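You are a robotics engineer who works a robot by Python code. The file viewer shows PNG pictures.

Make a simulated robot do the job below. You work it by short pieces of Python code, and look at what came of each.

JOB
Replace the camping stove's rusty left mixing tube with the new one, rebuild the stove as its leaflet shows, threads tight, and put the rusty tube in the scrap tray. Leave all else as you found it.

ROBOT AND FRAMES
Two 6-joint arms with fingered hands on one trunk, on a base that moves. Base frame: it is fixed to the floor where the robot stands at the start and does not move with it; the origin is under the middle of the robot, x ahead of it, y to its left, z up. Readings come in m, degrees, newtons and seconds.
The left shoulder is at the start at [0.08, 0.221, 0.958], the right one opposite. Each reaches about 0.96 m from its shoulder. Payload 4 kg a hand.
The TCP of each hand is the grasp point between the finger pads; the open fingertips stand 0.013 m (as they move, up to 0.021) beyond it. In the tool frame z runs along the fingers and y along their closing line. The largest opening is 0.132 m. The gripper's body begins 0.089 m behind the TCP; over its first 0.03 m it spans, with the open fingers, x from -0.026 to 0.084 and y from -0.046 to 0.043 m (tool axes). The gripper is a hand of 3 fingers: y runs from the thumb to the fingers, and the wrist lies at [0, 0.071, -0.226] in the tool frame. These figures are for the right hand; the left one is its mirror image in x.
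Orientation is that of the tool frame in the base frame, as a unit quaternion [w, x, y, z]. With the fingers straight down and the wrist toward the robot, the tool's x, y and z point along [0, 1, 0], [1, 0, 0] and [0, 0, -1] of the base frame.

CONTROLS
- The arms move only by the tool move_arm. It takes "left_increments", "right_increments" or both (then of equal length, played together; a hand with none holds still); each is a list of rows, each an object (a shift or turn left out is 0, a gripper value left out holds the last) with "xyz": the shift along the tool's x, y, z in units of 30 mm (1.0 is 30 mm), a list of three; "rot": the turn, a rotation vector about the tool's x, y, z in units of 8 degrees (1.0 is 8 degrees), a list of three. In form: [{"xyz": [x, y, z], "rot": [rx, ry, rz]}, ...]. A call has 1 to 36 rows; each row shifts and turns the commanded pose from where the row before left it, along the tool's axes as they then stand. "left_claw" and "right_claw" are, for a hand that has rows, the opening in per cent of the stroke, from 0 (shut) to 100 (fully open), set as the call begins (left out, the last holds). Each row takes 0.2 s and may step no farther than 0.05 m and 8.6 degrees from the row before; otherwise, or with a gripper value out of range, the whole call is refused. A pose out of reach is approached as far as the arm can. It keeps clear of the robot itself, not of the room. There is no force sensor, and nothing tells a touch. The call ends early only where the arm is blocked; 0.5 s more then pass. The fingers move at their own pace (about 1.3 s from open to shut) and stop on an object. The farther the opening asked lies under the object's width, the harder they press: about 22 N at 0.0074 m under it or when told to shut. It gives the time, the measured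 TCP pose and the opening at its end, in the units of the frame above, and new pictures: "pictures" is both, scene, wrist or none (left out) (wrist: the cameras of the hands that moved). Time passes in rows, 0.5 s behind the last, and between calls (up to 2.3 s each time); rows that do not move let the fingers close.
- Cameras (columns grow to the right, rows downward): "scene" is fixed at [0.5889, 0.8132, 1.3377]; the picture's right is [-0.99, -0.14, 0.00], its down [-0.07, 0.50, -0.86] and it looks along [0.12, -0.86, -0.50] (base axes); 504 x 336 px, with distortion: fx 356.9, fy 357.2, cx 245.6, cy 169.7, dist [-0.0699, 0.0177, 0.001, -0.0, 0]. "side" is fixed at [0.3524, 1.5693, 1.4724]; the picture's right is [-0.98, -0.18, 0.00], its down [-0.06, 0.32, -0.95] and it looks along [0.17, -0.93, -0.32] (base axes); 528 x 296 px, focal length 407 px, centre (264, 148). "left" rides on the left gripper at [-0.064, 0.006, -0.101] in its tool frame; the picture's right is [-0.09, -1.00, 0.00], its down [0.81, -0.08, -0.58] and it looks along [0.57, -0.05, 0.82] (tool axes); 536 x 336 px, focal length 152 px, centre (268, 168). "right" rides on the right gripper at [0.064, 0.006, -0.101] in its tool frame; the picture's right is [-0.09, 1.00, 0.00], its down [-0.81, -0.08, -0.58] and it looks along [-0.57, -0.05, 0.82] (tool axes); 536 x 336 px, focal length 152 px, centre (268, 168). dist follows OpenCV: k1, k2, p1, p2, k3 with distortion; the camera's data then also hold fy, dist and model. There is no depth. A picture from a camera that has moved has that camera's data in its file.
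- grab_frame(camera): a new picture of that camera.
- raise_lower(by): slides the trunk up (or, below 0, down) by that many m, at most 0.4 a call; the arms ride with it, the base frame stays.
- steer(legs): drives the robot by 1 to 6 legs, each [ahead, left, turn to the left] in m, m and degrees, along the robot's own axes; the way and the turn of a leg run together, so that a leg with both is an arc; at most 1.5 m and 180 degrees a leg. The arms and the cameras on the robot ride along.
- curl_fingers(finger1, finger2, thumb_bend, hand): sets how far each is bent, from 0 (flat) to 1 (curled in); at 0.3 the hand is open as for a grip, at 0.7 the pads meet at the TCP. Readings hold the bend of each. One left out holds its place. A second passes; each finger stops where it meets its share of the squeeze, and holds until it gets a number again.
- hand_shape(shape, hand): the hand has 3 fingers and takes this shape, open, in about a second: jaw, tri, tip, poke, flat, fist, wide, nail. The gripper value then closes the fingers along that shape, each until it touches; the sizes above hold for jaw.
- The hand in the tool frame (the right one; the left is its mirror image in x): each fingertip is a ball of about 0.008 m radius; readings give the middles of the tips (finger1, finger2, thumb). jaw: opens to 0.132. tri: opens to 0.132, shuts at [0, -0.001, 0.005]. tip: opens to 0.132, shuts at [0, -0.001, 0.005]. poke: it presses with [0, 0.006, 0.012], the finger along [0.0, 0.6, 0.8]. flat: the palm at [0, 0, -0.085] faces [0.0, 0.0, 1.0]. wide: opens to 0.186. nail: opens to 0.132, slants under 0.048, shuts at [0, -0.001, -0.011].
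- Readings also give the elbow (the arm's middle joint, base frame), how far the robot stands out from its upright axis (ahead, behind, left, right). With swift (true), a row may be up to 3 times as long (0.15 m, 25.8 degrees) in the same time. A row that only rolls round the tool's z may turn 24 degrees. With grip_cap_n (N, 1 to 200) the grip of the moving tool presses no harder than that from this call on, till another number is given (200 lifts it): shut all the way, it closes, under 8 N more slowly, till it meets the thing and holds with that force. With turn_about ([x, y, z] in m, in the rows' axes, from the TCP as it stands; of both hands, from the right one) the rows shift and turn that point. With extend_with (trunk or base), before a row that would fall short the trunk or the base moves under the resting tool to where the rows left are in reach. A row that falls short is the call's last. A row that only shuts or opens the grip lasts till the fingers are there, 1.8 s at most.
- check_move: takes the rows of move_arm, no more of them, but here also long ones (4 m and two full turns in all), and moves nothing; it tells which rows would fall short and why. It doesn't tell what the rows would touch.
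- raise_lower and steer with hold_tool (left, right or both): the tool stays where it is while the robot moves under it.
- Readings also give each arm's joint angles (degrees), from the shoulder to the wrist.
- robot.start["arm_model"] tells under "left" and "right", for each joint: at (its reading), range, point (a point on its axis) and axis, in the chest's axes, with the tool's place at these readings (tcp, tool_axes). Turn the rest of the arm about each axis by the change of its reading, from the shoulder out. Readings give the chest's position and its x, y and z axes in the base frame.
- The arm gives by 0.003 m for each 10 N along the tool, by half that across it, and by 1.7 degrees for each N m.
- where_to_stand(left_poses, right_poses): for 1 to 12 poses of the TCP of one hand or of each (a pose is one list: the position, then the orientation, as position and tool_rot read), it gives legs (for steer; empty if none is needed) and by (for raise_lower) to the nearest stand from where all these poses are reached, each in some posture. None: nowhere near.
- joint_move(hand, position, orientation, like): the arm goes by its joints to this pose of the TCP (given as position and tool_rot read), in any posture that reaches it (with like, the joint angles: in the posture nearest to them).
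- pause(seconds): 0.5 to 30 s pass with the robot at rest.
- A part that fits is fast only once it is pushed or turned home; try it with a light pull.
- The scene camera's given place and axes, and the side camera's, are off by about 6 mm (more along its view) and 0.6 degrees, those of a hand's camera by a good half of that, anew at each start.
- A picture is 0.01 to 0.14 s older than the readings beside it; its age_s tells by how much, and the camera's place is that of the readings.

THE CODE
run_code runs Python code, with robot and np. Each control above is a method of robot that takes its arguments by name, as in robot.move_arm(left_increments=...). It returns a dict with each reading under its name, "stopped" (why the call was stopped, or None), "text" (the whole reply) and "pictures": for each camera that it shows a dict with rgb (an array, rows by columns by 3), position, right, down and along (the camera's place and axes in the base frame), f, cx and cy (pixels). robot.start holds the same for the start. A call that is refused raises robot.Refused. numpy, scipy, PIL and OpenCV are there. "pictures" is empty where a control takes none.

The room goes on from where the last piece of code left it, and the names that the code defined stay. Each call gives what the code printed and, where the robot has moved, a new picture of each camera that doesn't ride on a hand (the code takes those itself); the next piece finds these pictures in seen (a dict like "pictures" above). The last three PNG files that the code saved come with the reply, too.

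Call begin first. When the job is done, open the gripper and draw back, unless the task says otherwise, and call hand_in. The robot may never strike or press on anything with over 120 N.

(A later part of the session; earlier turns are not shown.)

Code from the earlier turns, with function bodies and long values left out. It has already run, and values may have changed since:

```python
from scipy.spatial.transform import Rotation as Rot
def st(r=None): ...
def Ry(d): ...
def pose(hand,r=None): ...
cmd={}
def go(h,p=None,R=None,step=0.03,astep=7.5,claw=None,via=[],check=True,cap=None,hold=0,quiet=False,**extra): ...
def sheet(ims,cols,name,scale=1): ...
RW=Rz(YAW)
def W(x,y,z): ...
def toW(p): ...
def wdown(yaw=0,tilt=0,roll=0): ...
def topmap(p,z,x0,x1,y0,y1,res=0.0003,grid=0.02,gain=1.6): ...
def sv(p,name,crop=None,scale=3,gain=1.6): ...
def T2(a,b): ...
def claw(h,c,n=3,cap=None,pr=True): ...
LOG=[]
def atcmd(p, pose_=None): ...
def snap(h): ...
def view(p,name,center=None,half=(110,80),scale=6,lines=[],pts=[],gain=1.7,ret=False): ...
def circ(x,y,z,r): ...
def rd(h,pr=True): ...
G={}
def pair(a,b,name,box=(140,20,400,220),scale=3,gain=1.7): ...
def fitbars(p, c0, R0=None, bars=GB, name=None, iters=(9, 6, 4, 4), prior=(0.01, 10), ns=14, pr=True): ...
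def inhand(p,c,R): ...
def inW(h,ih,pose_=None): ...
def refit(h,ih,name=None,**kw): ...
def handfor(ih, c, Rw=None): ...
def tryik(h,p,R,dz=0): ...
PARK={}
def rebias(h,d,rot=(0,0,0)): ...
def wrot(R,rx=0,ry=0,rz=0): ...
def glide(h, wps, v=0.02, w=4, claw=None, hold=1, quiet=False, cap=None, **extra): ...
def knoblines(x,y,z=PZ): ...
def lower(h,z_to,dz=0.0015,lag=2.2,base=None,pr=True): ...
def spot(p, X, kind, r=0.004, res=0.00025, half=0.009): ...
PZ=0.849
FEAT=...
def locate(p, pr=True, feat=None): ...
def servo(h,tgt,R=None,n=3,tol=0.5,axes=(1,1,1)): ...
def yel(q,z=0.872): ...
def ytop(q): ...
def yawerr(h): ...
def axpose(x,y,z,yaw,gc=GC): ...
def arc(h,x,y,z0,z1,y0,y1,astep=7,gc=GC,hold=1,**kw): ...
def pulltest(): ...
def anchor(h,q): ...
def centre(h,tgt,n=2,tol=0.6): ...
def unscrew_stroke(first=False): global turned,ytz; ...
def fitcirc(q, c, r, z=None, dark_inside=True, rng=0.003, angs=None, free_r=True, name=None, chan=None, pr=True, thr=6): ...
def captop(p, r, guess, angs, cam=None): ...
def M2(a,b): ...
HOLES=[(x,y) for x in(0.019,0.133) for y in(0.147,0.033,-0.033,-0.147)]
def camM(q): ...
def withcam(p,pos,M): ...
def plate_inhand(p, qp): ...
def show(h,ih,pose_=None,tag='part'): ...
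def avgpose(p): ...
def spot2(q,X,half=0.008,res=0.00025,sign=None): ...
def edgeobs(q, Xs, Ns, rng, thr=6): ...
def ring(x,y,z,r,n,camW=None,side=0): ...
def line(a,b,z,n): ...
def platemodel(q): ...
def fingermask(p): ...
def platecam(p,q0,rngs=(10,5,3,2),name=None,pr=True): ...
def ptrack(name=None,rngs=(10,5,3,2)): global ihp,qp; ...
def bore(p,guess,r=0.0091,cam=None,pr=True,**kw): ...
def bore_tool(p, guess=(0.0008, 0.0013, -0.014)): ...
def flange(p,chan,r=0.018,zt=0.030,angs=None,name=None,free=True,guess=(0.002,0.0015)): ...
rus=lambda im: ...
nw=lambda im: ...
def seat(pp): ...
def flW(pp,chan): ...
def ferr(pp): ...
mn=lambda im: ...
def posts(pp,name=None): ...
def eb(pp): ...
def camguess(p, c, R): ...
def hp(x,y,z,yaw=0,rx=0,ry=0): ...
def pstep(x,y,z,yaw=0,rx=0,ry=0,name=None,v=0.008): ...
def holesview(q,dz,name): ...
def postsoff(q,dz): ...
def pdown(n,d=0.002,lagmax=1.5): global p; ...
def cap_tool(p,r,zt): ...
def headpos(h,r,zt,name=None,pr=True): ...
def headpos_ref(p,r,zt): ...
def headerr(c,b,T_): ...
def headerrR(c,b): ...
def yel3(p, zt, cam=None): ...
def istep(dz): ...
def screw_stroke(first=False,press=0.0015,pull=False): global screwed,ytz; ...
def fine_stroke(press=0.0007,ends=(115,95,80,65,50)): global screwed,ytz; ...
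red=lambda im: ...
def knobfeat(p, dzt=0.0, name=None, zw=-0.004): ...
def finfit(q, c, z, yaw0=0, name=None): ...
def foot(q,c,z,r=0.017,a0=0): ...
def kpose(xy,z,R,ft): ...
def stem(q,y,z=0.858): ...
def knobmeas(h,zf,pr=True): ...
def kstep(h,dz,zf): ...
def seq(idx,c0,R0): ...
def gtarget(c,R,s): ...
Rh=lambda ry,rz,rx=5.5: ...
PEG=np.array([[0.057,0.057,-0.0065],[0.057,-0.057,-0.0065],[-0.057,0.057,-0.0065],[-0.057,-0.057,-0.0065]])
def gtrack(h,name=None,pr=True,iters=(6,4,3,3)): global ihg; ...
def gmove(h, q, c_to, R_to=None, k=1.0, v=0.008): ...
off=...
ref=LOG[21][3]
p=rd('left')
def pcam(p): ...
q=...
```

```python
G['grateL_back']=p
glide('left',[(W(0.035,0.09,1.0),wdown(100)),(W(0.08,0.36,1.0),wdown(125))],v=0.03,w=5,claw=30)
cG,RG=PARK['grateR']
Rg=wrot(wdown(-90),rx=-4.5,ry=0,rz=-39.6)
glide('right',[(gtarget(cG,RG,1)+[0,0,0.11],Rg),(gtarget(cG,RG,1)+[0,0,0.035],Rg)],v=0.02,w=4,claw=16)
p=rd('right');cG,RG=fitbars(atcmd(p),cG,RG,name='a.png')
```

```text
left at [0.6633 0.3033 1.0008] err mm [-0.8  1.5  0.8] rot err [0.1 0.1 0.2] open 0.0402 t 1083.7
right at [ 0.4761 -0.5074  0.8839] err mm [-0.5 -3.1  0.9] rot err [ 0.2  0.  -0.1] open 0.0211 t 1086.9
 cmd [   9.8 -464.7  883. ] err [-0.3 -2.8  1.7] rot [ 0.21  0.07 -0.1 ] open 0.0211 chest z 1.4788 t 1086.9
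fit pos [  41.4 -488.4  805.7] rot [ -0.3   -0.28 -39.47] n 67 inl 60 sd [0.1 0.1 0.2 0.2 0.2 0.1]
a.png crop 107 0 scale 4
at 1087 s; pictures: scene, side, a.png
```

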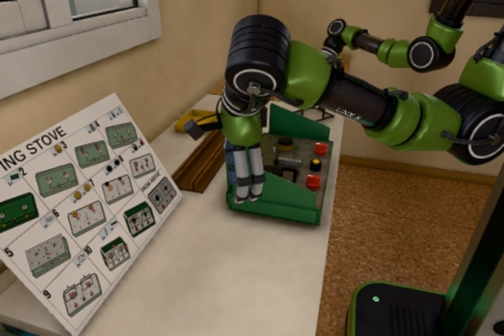

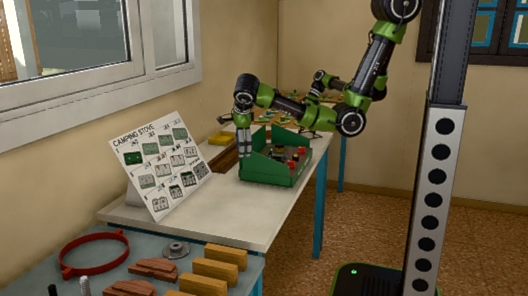

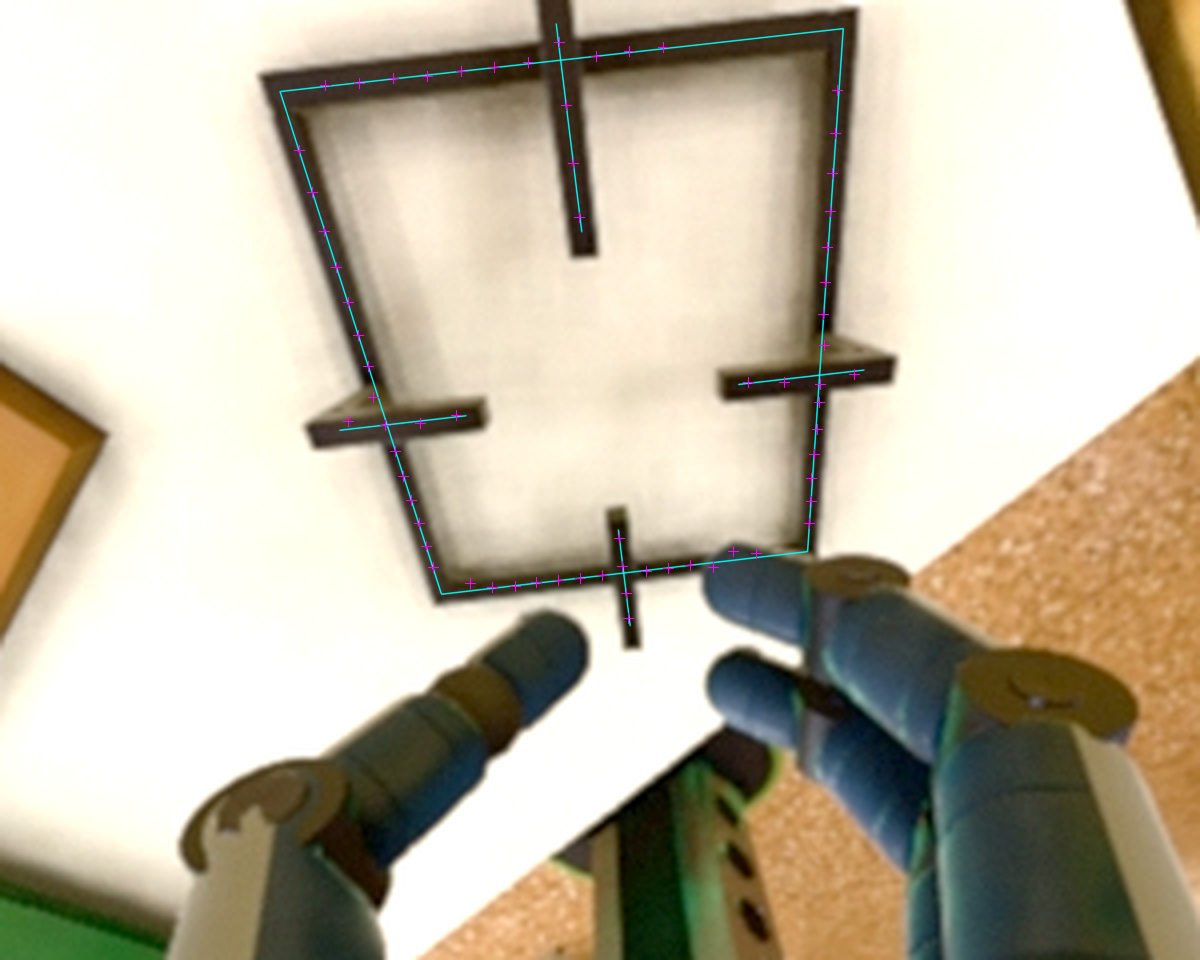

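```python
Rg=wrot(wdown(-90),rx=-4.5,ry=-4,rz=-39.5)
go('right',gtarget(cG,RG,1)+[0,0,0.012],Rg,step=0.01,astep=3,hold=1,quiet=True,check=False)
p=rd('right');cG,RG=fitbars(atcmd(p),cG,RG)
go('right',gtarget(cG,RG,1),Rg,step=0.006,hold=1,quiet=True,check=False)
p=rd('right');cG,RG=fitbars(atcmd(p),cG,RG)
go('right',gtarget(cG,RG,1),Rg,hold=1,quiet=True,check=False)
claw('right',0,3)
p=rd('right');cG,RG=fitbars(atcmd(p),cG,RG);ihg=inhand(p,cG,RG);print((ihg[0]*1000).round(1))
for dz in(0.006,0.008,0.016):
    go('right',cmd['right'][0]+[0,0,dz],step=0.003,hold=1,quiet=True,check=False)
    ihg,p=refit('right',ihg,name='a.png');print((ihg[0]*1000).round(1))
```

```text
cmd [  10.1 -461.4  857.9] err [-0.6 -2.7  0.8] rot [ 0.25  0.14 -0.11] open 0.0211 chest z 1.4788 t 1088.0
fit pos [  41.8 -487.4  806.2] rot [ -0.22  -0.81 -39.47] n 54 inl 49 sd [0.1 0.1 0.2 0.2 0.2 0.1]
 cmd [  10.2 -460.4  846.1] err [-2.1 -2.7  1.1] rot [ 0.3   0.12 -0.21] open 0.0211 chest z 1.4788 t 1088.8
fit pos [  42.2 -487.   805.6] rot [ -0.17  -0.5  -39.39] n 49 inl 46 sd [0.1 0.1 0.2 0.2 0.2 0.1]
right claw 0 open 0.0019 tips [[11.8, 9.3, 5.3], [-11.9, 8.7, 5.8], [-0.2, -7.8, 2.8]] bend [0.7, 0.7, 0.72] t 1091.5
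 cmd [  10.8 -460.2  845.8] err [-0.9 -1.2  0.4] rot [ 0.29  0.14 -0.17] open 0.0019 chest z 1.4788 t 1091.5
fit pos [  41.4 -487.5  806.7] rot [  0.39   0.43 -39.43] n 46 inl 41 sd [0.1 0.1 0.2 0.2 0.2 0.1]
[38.2 -1.7 41.8]
 cmd [  10.8 -460.2  851.8] err [-0.9 -1.8  2.2] rot [ 0.34  0.09 -0.14] open 0.0019 chest z 1.4788 t 1092.2
fit pos [  41.  -486.2  810.9] rot [  2.26   2.08 -39.46] n 49 inl 44 sd [0.1 0.1 0.2 0.2 0.1 0.1]
a.png crop 111 0 scale 4
[37.  -2.6 43.5]
 cmd [  10.8 -460.2  859.8] err [ 0.1 -0.7  2.5] rot [ 0.39  0.19 -0.23] open 0.0021 chest z 1.4773 t 1093.4
fit pos [  40.3 -485.6  818. ] rot [  3.48   3.5  -40.02] n 55 inl 49 sd [0.1 0.1 0.2 0.2 0.1 0.1]
a.png crop 111 0 scale 4
[36.  -2.7 44.3]
 cmd [  10.8 -460.2  875.8] err [-0.5 -1.5  1.6] rot [ 0.38  0.19 -0.19] open 0.0021 chest z 1.4773 t 1094.9
fit pos [  40.4 -485.7  834. ] rot [  3.43   3.46 -40.03] n 55 inl 52 sd [0.1 0.1 0.2 0.1 0.1 0.1]
a.png crop 111 0 scale 4
[36.1 -2.7 44.3]
at 1095 s; pictures: scene, side, a.png
```

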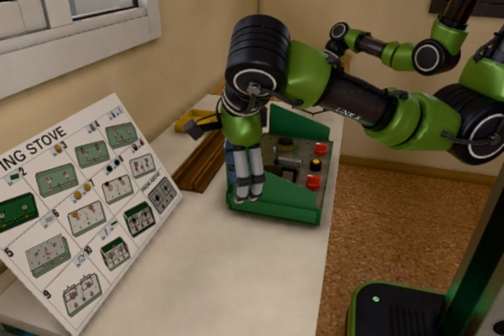

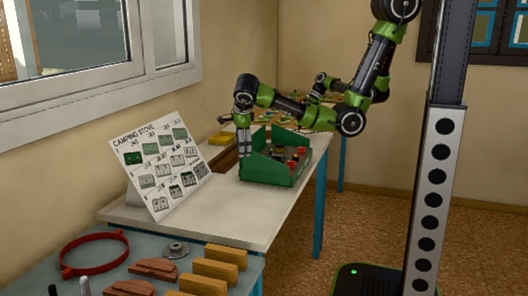

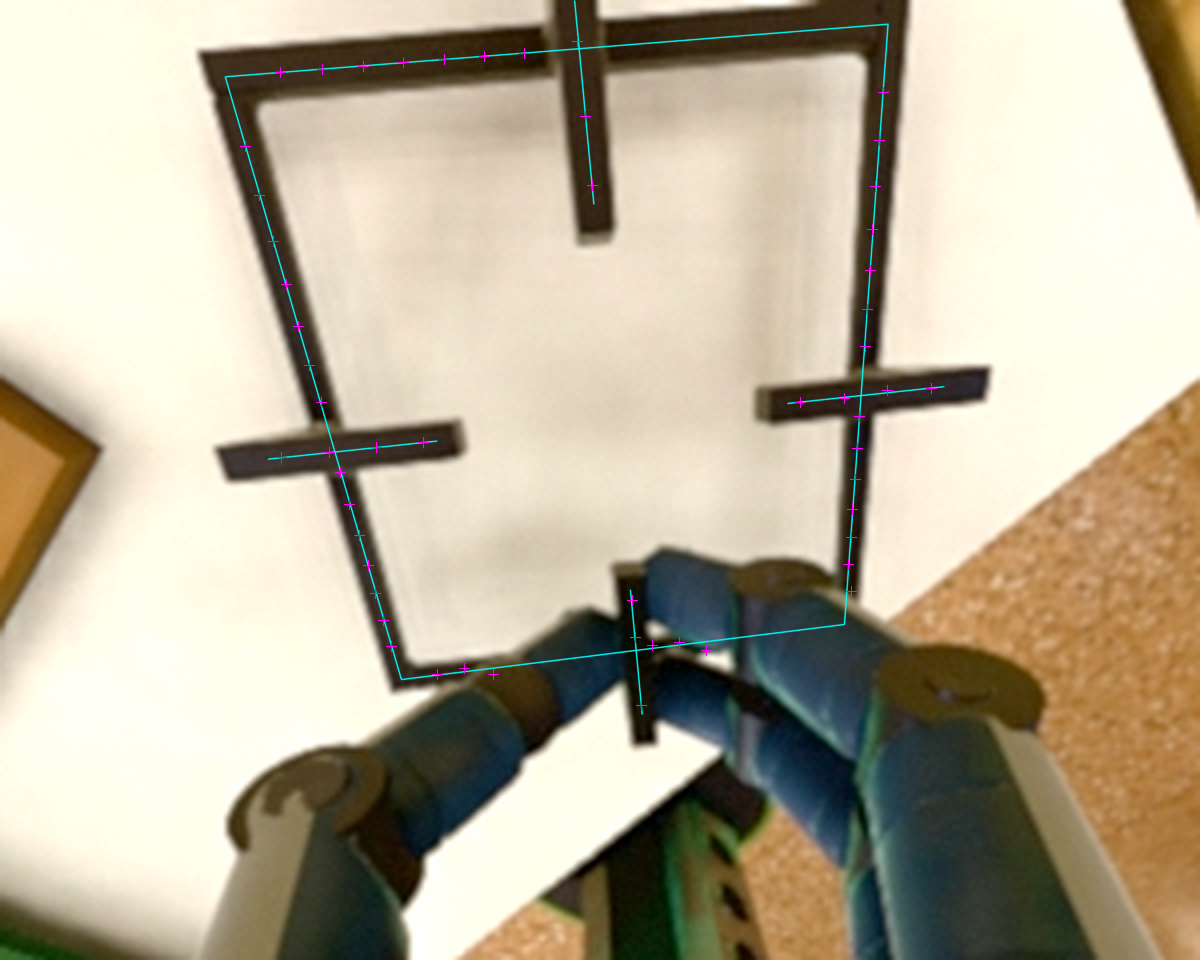

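```python
import inspect
st()
print(ihg)
```

```text
time_s 1094.9
left_position [0.6635, 0.3031, 1.001]
left_tool_rot [-0.001, -0.233, 0.972, 0.002]
left_opening 0.0402
left_joint angles [26.5, 13.6, 0.0, 100.7, 40.8, -103.4, 112.1]
left_elbow [0.3208, 0.2614, 1.1236]
right_position [0.4777, -0.5019, 0.8776]
right_tool_rot [0.047, 0.912, -0.407, 0.013]
right_opening 0.0021
right_joint angles [39.4, 6.2, 0.0, 89.9, 35.7, -91.6, 92.0]
right_elbow [0.1928, -0.2707, 1.1106]
robot x, y, heading [0.0927, 0.0137, -7.7]
chest position [0.0928, 0.0131, 1.4773]
(array([ 0.0361, -0.0027,  0.0443]), array([[ 0.9894,  0.0134,  0.1445],
       [-0.003 , -0.9936,  0.113 ],
       [ 0.1451, -0.1122, -0.983 ]]))
at 1095 s; pictures: none, as the robot has not moved
```

```python
Rh=lambda ry,rz,rx=-5: wrot(wdown(-90),rx=rx,ry=ry,rz=rz)
glide('right',[(W(0.011,-0.466,1.03),Rh(-8,-40))],v=0.012,w=2)
ihg,p=refit('right',ihg,name='a.png')
print(inW('right',ihg)[0], Rot.from_matrix(inW('right',ihg)[1]).as_euler('xyz',degrees=True))
```

```text
right at [ 0.4779 -0.5083  1.0314] err mm [ 0.3 -2.5  1.4] rot err [0.2 0.3 0.1] open 0.0025 t 1098.6
 cmd [  11. -466. 1030.] err [ 0.6 -2.2  1.7] rot [0.09 0.28 0.15] open 0.0025 chest z 1.4773 t 1098.6
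fit pos [  42.2 -493.5  990.8] rot [  1.37   0.3  -40.41] n 55 inl 48 sd [0.1 0.1 0.2 0.2 0.1 0.1]
a.png crop 111 0 scale 4
[ 0.0422 -0.4935  0.9908] [  1.1568   0.7383 -40.4004]
at 1099 s; pictures: scene, side, a.png
```

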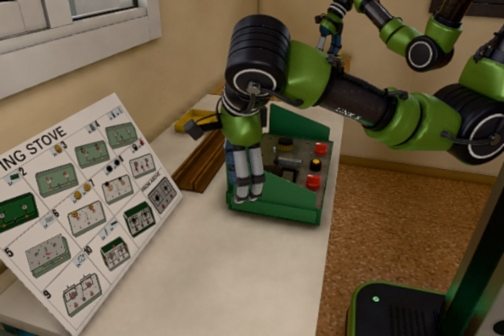

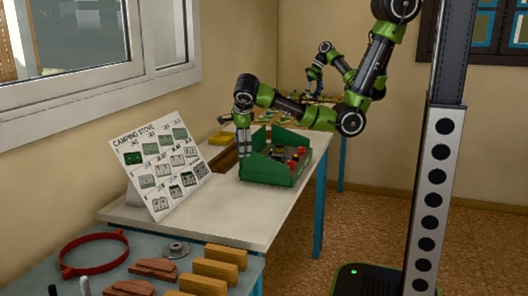

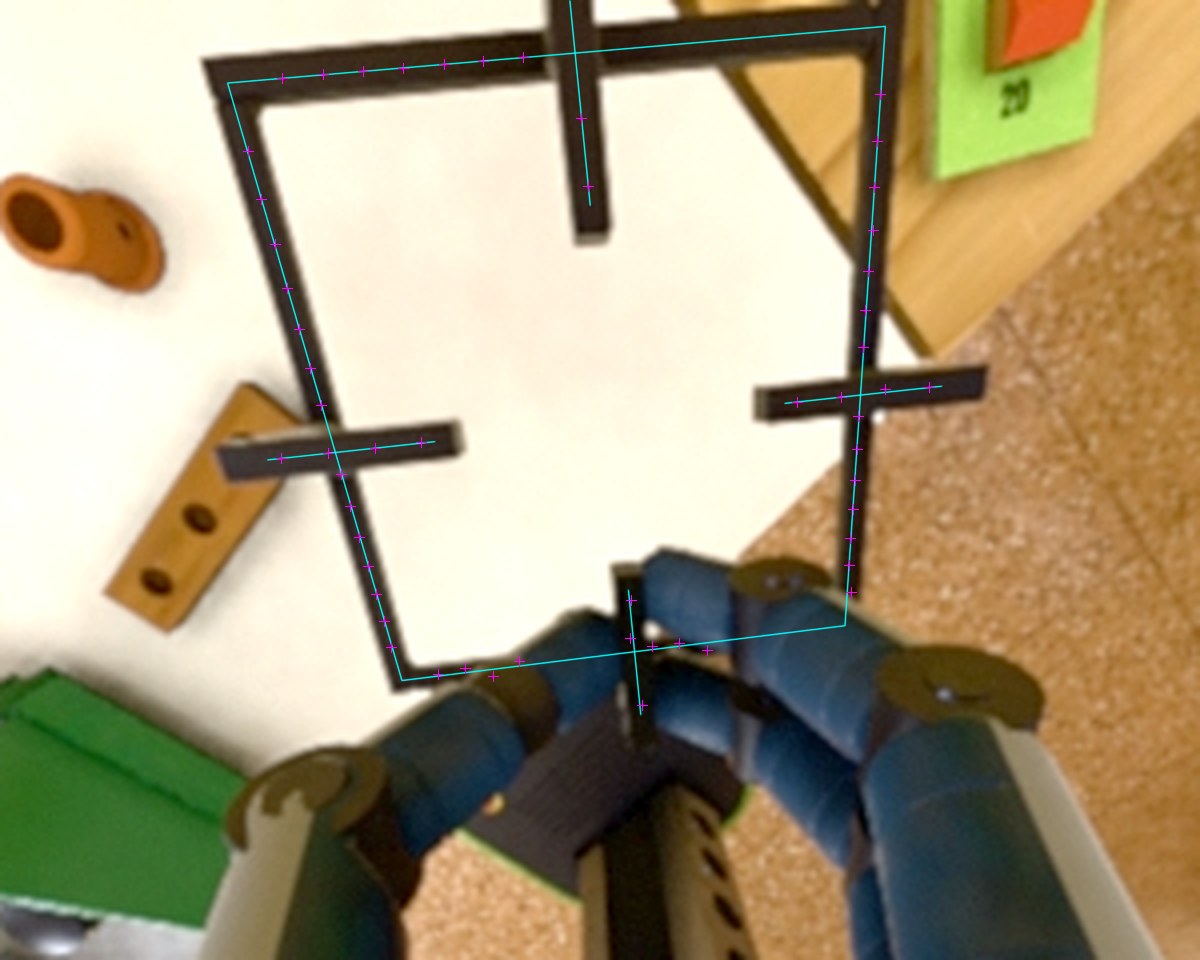

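```python
glide('right',[(W(0.02,-0.28,1.035),Rh(-9.5,-25,-6))],v=0.013,w=2)
ihg,p=refit('right',ihg,name='a.png')
print(inW('right',ihg)[0], Rot.from_matrix(inW('right',ihg)[1]).as_euler('xyz',degrees=True))
```

```text
right at [ 0.5126 -0.3257  1.0379] err mm [-0.5 -2.7  2.9] rot err [ 0.4  0.1 -0.3] open 0.0021 t 1103.0
 cmd [  20. -280. 1035.] err [-0.5 -2.8  3.2] rot [ 0.25  0.18 -0.26] open 0.0021 chest z 1.4777 t 1103.0
fit pos [  56.  -298.6  993.9] rot [ -0.61   3.24 -24.93] n 58 inl 50 sd [0.1 0.1 0.2 0.1 0.1 0.1]
a.png crop 110 0 scale 4
[ 0.056  -0.2986  0.9939] [ -1.2887   3.0052 -24.974 ]
at 1103 s; pictures: scene, side, a.png
```

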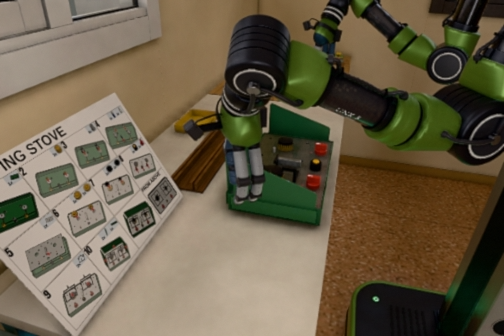

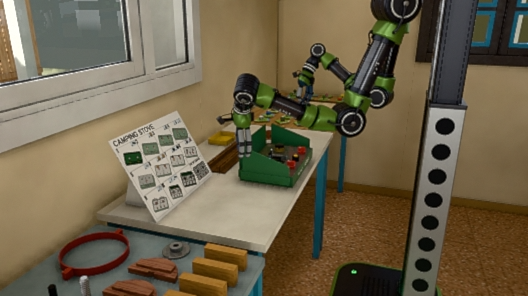

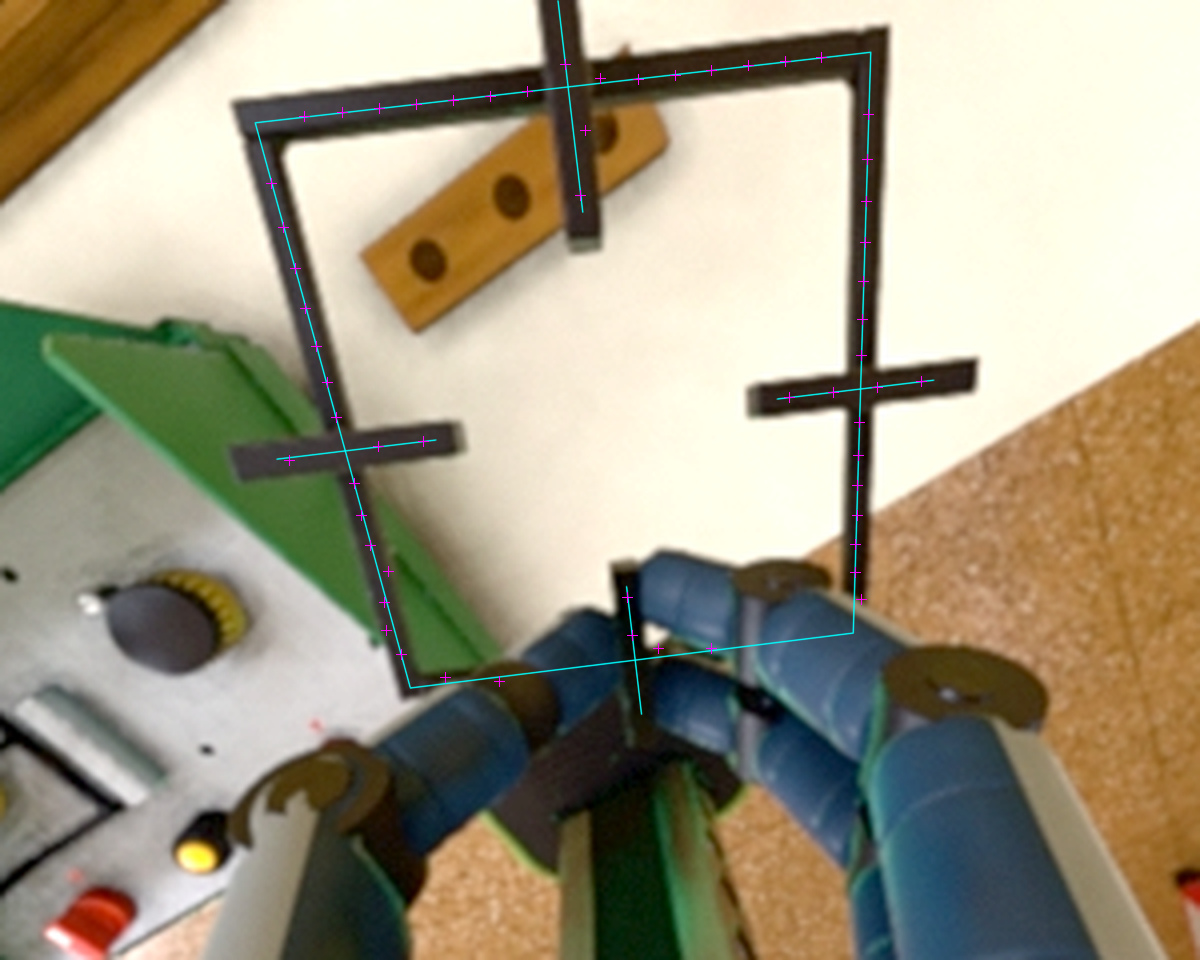

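```python
glide('right',[(W(0.028,-0.088,1.03),Rh(-12.5,0.5,-5))],v=0.013,w=2)
ihg,p=refit('right',ihg)
p,q,c,R,off=gtrack('right',name='a.png')
```

```text
right at [ 0.5485 -0.1371  1.0321] err mm [-0.  -2.9  2.1] rot err [ 0.1  0.1 -0.1] open 0.0021 t 1107.7
 cmd [  28.  -88. 1030.] err [ 0.5 -2.5  2.6] rot [ 0.06  0.05 -0.1 ] open 0.0021 chest z 1.4785 t 1107.7
fit pos [ 68.6 -88.8 988.4] rot [-0.9   3.35  0.64] n 61 inl 43 sd [0.1 0.1 0.2 0.2 0.2 0.1]
a.png crop 111 0 scale 4
 n 4 grate [ 68.3 -90.8 991.7] rot [-0.8  3.4  0.7] lag [-0.3 -2.1  3.4] | pegs [[-8.9, -0.3, 132.1], [-7.5, -0.2, 133.7], [-8.7, -1.6, 138.8], [-7.3, -1.6, 140.4]]
at 1108 s; pictures: scene, side, a.png
```

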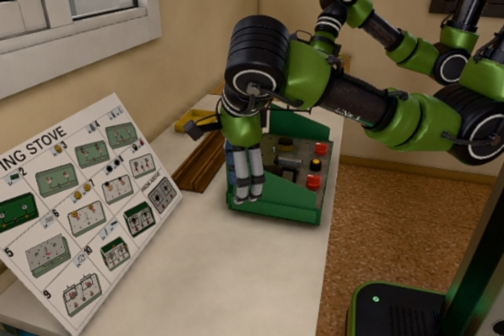

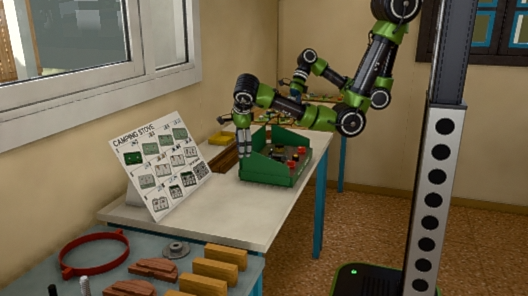

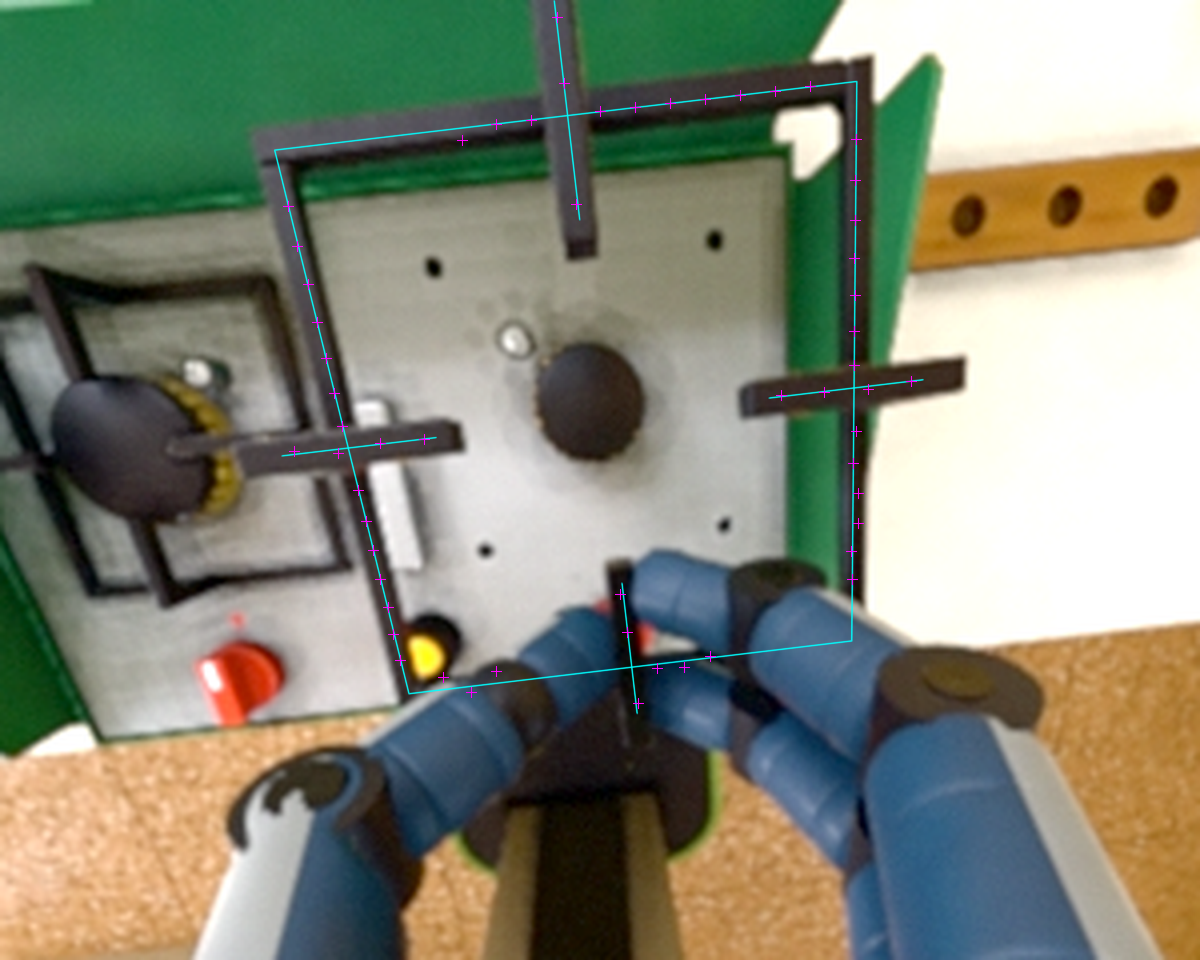

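```python
gmove('right',q,(0.074,-0.09,0.91),Ry(2),v=0.011)
p,q,c,R,off=gtrack('right',name='a.png')
print(toW(cmd['right'][0]), Rot.from_matrix(RW.T@cmd['right'][1]@wdown(-90).T@RW).as_euler('xyz',degrees=True))
```

```text
a.png crop 111 0 scale 4
 n 4 grate [ 73.5 -89.1 909.2] rot [0.  2.6 0.1] lag [-0.5 -1.2  3.1] | pegs [[-3.0, 1.1, 51.2], [-2.8, 1.0, 51.1], [-2.9, 0.8, 56.3], [-2.7, 0.8, 56.2]]
[ 0.0327 -0.0872  0.9473] [ -4.1576 -13.9025  -0.4201]
at 1110 s; pictures: scene, side, a.png
```

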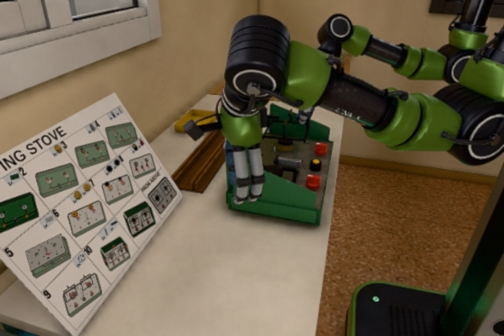

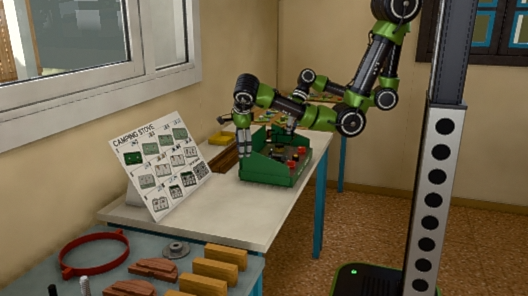

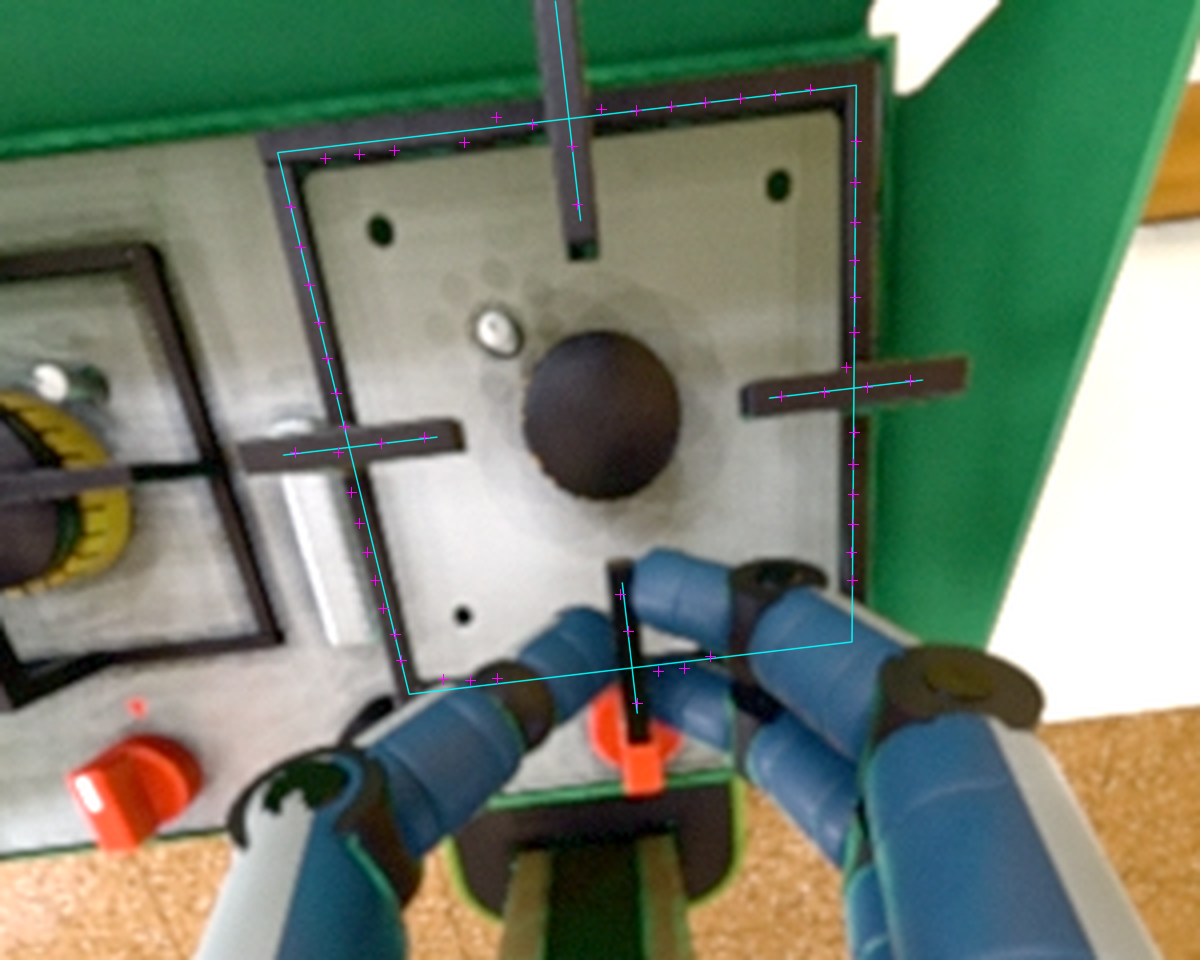

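```python
gmove('right',q,(0.0763,-0.09,0.877),Ry(1),v=0.008)
p,q,c,R,off=gtrack('right',name='a.png')
q2=pcam(p); print('plate-edge cam minus locate cam',(RW.T@(q2['position']-q['position'])*1000).round(2))
```

```text
a.png crop 111 0 scale 4
 n 3 grate [ 75.5 -89.2 877.4] rot [0.3 0.9 0.6] lag [-1.4 -0.9  3.2] | pegs [[-1.2, 1.4, 21.3], [0.0, 1.4, 20.7], [-1.2, 0.2, 23.1], [0.0, 0.2, 22.5]]
  edges 118 inl 84 med 0.27
plate-edge cam minus locate cam [-0.26  0.27  0.5 ]
at 1112 s; pictures: scene, side, a.png
```

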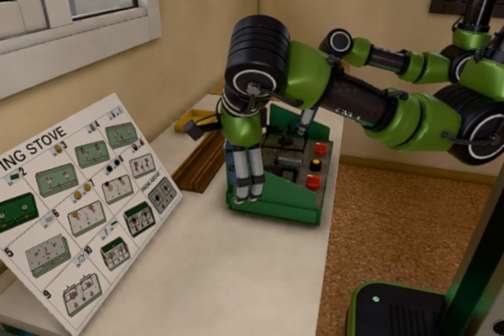

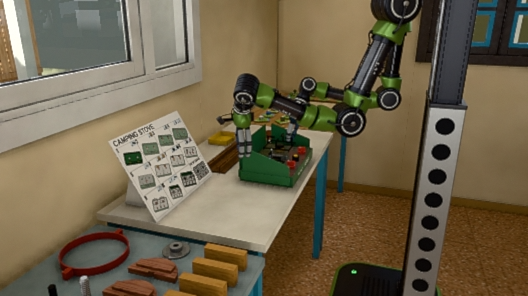

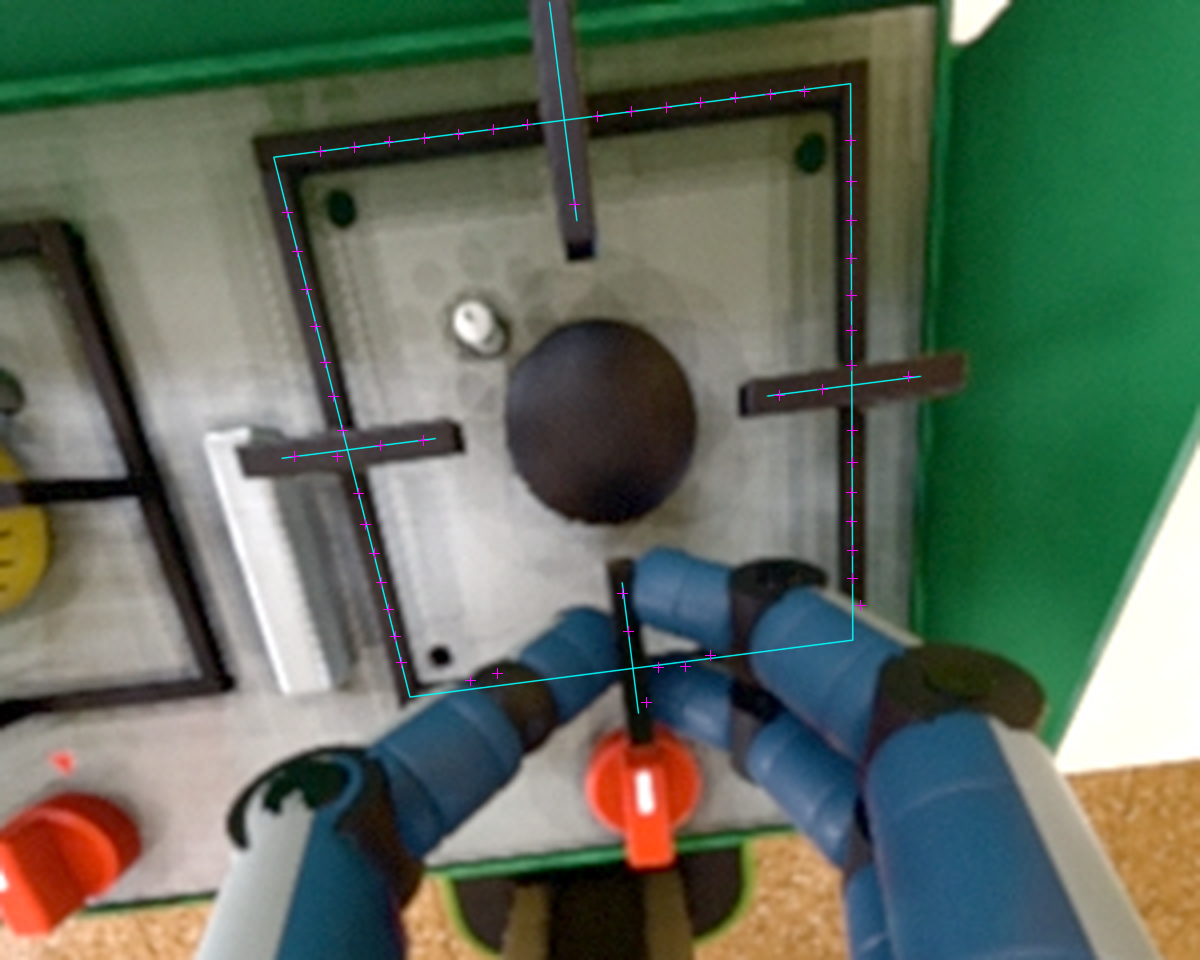

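```python
gmove('right',q,(0.0763,-0.09,0.866),Ry(0.8),k=0.9,v=0.006)
p,q,c,R,off=gtrack('right',name='a.png')
q2=pcam(p); print('plate-edge cam minus locate cam',(RW.T@(q2['position']-q['position'])*1000).round(2))
print((toW(pose('right')[0])*1000).round(1),(toW(q['tcp'][0])*1000).round(1))
```

```text
a.png crop 111 0 scale 4
 n 1 grate [ 76.  -90.3 866.8] rot [-0.2  1.2  0.1] lag [-1.4 -1.2  4.3] | pegs [[-0.2, -0.3, 9.9], [-0.1, -0.3, 10.2], [-0.2, -0.4, 12.3], [-0.1, -0.4, 12.7]]
  edges 108 inl 76 med 0.26
plate-edge cam minus locate cam [ 0.17  1.28 -0.13]
[ 35.9 -89.3 906. ] [ 33.7 -89.3 906.8]
at 1113 s; pictures: scene, side, a.png
```

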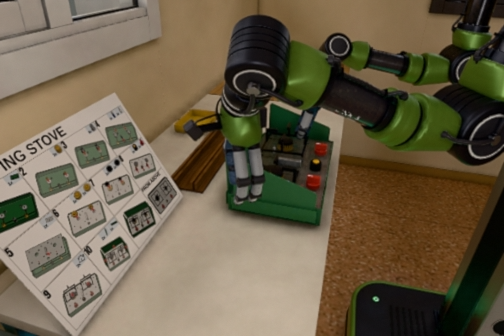

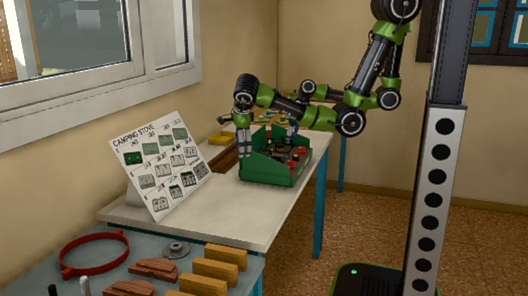

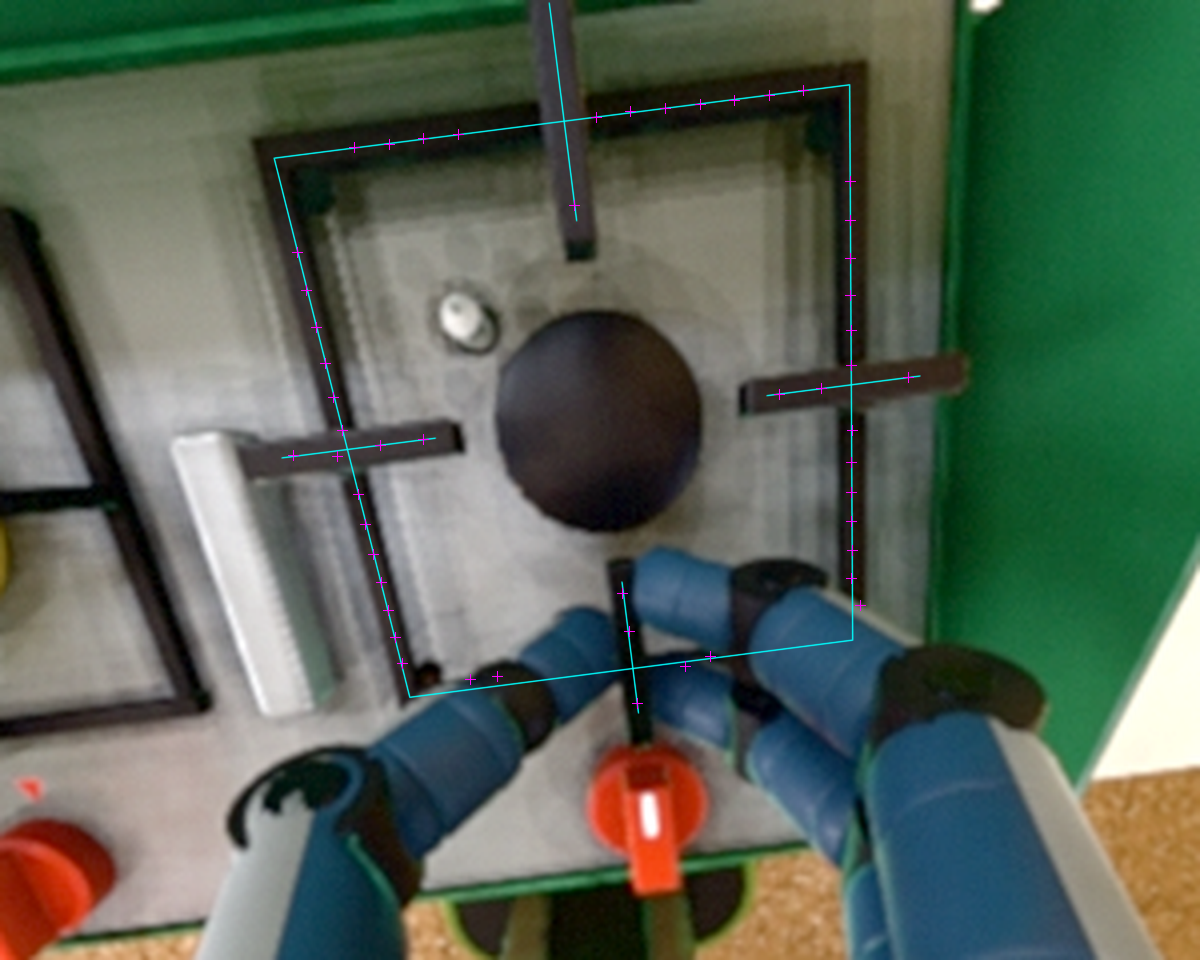

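```python
c2,R2=fitbars(q2,c,R)
pg=c2+PEG@R2.T;print(((pg-(np.array([0.076,-0.09,PZ])+PEG*[1,1,0]))*1000).round(1))
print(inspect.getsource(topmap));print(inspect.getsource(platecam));print(PEG,FEAT)
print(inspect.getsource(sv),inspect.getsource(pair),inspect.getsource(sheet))
```

```text
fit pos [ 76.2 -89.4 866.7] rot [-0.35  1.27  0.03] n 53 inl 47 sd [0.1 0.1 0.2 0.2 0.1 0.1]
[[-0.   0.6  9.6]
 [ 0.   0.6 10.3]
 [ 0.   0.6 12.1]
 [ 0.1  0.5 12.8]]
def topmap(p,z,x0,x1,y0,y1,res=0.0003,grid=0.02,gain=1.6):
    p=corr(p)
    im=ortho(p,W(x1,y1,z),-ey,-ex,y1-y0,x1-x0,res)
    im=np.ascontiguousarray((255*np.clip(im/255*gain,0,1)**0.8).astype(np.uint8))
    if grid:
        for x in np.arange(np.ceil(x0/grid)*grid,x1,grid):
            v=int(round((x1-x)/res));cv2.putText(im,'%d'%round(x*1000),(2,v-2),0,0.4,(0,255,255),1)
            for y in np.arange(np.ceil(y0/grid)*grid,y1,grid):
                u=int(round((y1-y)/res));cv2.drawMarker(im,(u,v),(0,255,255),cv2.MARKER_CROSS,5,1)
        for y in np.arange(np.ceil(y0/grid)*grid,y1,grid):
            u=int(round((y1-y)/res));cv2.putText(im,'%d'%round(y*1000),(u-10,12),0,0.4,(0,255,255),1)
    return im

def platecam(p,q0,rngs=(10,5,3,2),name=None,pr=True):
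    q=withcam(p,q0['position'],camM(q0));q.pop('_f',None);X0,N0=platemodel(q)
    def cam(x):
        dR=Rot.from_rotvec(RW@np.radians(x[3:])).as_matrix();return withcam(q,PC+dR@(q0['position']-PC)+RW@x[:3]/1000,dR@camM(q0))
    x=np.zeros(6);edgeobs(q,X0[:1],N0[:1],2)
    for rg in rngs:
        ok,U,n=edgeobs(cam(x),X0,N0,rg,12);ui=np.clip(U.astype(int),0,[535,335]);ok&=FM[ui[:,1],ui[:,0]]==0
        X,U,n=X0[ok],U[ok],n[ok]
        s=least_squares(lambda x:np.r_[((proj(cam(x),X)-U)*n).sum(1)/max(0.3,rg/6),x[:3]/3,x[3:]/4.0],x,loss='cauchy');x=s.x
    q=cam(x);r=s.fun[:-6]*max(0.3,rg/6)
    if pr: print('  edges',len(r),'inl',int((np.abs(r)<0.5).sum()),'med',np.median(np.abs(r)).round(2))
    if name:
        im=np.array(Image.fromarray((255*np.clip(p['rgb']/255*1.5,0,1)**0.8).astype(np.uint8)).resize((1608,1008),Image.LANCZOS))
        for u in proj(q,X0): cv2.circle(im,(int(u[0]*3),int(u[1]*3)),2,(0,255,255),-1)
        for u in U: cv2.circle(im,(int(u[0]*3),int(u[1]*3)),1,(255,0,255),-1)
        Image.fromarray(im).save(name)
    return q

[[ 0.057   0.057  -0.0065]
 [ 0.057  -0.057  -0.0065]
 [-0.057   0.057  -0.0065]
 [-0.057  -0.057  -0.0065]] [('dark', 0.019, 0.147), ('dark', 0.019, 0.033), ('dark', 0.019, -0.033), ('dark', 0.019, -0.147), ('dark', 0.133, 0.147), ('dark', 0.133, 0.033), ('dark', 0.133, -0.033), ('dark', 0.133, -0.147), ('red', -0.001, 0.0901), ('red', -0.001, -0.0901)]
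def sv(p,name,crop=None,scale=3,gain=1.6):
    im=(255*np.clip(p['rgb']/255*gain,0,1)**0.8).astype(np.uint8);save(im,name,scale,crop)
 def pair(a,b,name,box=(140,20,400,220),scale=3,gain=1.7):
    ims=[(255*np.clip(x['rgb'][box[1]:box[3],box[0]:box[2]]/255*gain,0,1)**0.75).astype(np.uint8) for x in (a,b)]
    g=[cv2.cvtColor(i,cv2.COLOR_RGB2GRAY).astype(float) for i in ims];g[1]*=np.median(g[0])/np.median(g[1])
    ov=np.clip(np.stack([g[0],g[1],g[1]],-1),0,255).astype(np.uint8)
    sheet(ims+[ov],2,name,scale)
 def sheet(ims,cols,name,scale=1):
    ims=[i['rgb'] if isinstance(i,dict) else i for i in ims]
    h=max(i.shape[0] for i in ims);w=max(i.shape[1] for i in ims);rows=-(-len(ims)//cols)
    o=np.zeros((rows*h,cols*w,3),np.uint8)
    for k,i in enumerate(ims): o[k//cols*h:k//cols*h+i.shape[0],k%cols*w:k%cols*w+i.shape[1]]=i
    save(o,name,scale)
at 1113 s; pictures: none, as the robot has not moved
```

```python
def gt2(h,name=None):
    global ihg
    p=snap(h);q=locate(p,False);q2=platecam(p,q,rngs=(3,2,2),pr=False)
    c,R=inW(h,ihg,q['tcp']);c,R=fitbars(q,c,R,pr=False,iters=(6,4,3,3))
    t,Rt=q['tcp'];ihg=(Rt.T@(W(*c)-t),Rt.T@RW@R)
    c2,R2=fitbars(q2,c,R,pr=False,name=name,iters=(4,3,3))
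    lag=(toW(pose(h)[0])-toW(cmd[h][0]))*1000
    print(' cmd',(toW(cmd[h][0])*1000).round(1),'lag',lag.round(1),'n',q['n'],'| loc',(c*1000).round(1),Rot.from_matrix(R).as_euler('xyz',degrees=True).round(1),'| edge',(c2*1000).round(1),Rot.from_matrix(R2).as_euler('xyz',degrees=True).round(1))
    return p,q,c2,R2,lag
gmove('right',q,(0.0762,-0.0904,0.860),Ry(0.6),k=0.9,v=0.004)
p,q,c,R,lag=gt2('right','a.png')
```

```text
a.png crop 111 0 scale 4
 cmd [ 34.8 -88.3 895.2] lag [ 1.1 -1.1  2.9] n 1 | loc [ 76.3 -90.8 859.6] [ 0.2  0.6 -0.4] | edge [ 77.1 -89.8 859.5] [ 0.   0.6 -0.2]
at 1114 s; pictures: scene, side, a.png
```

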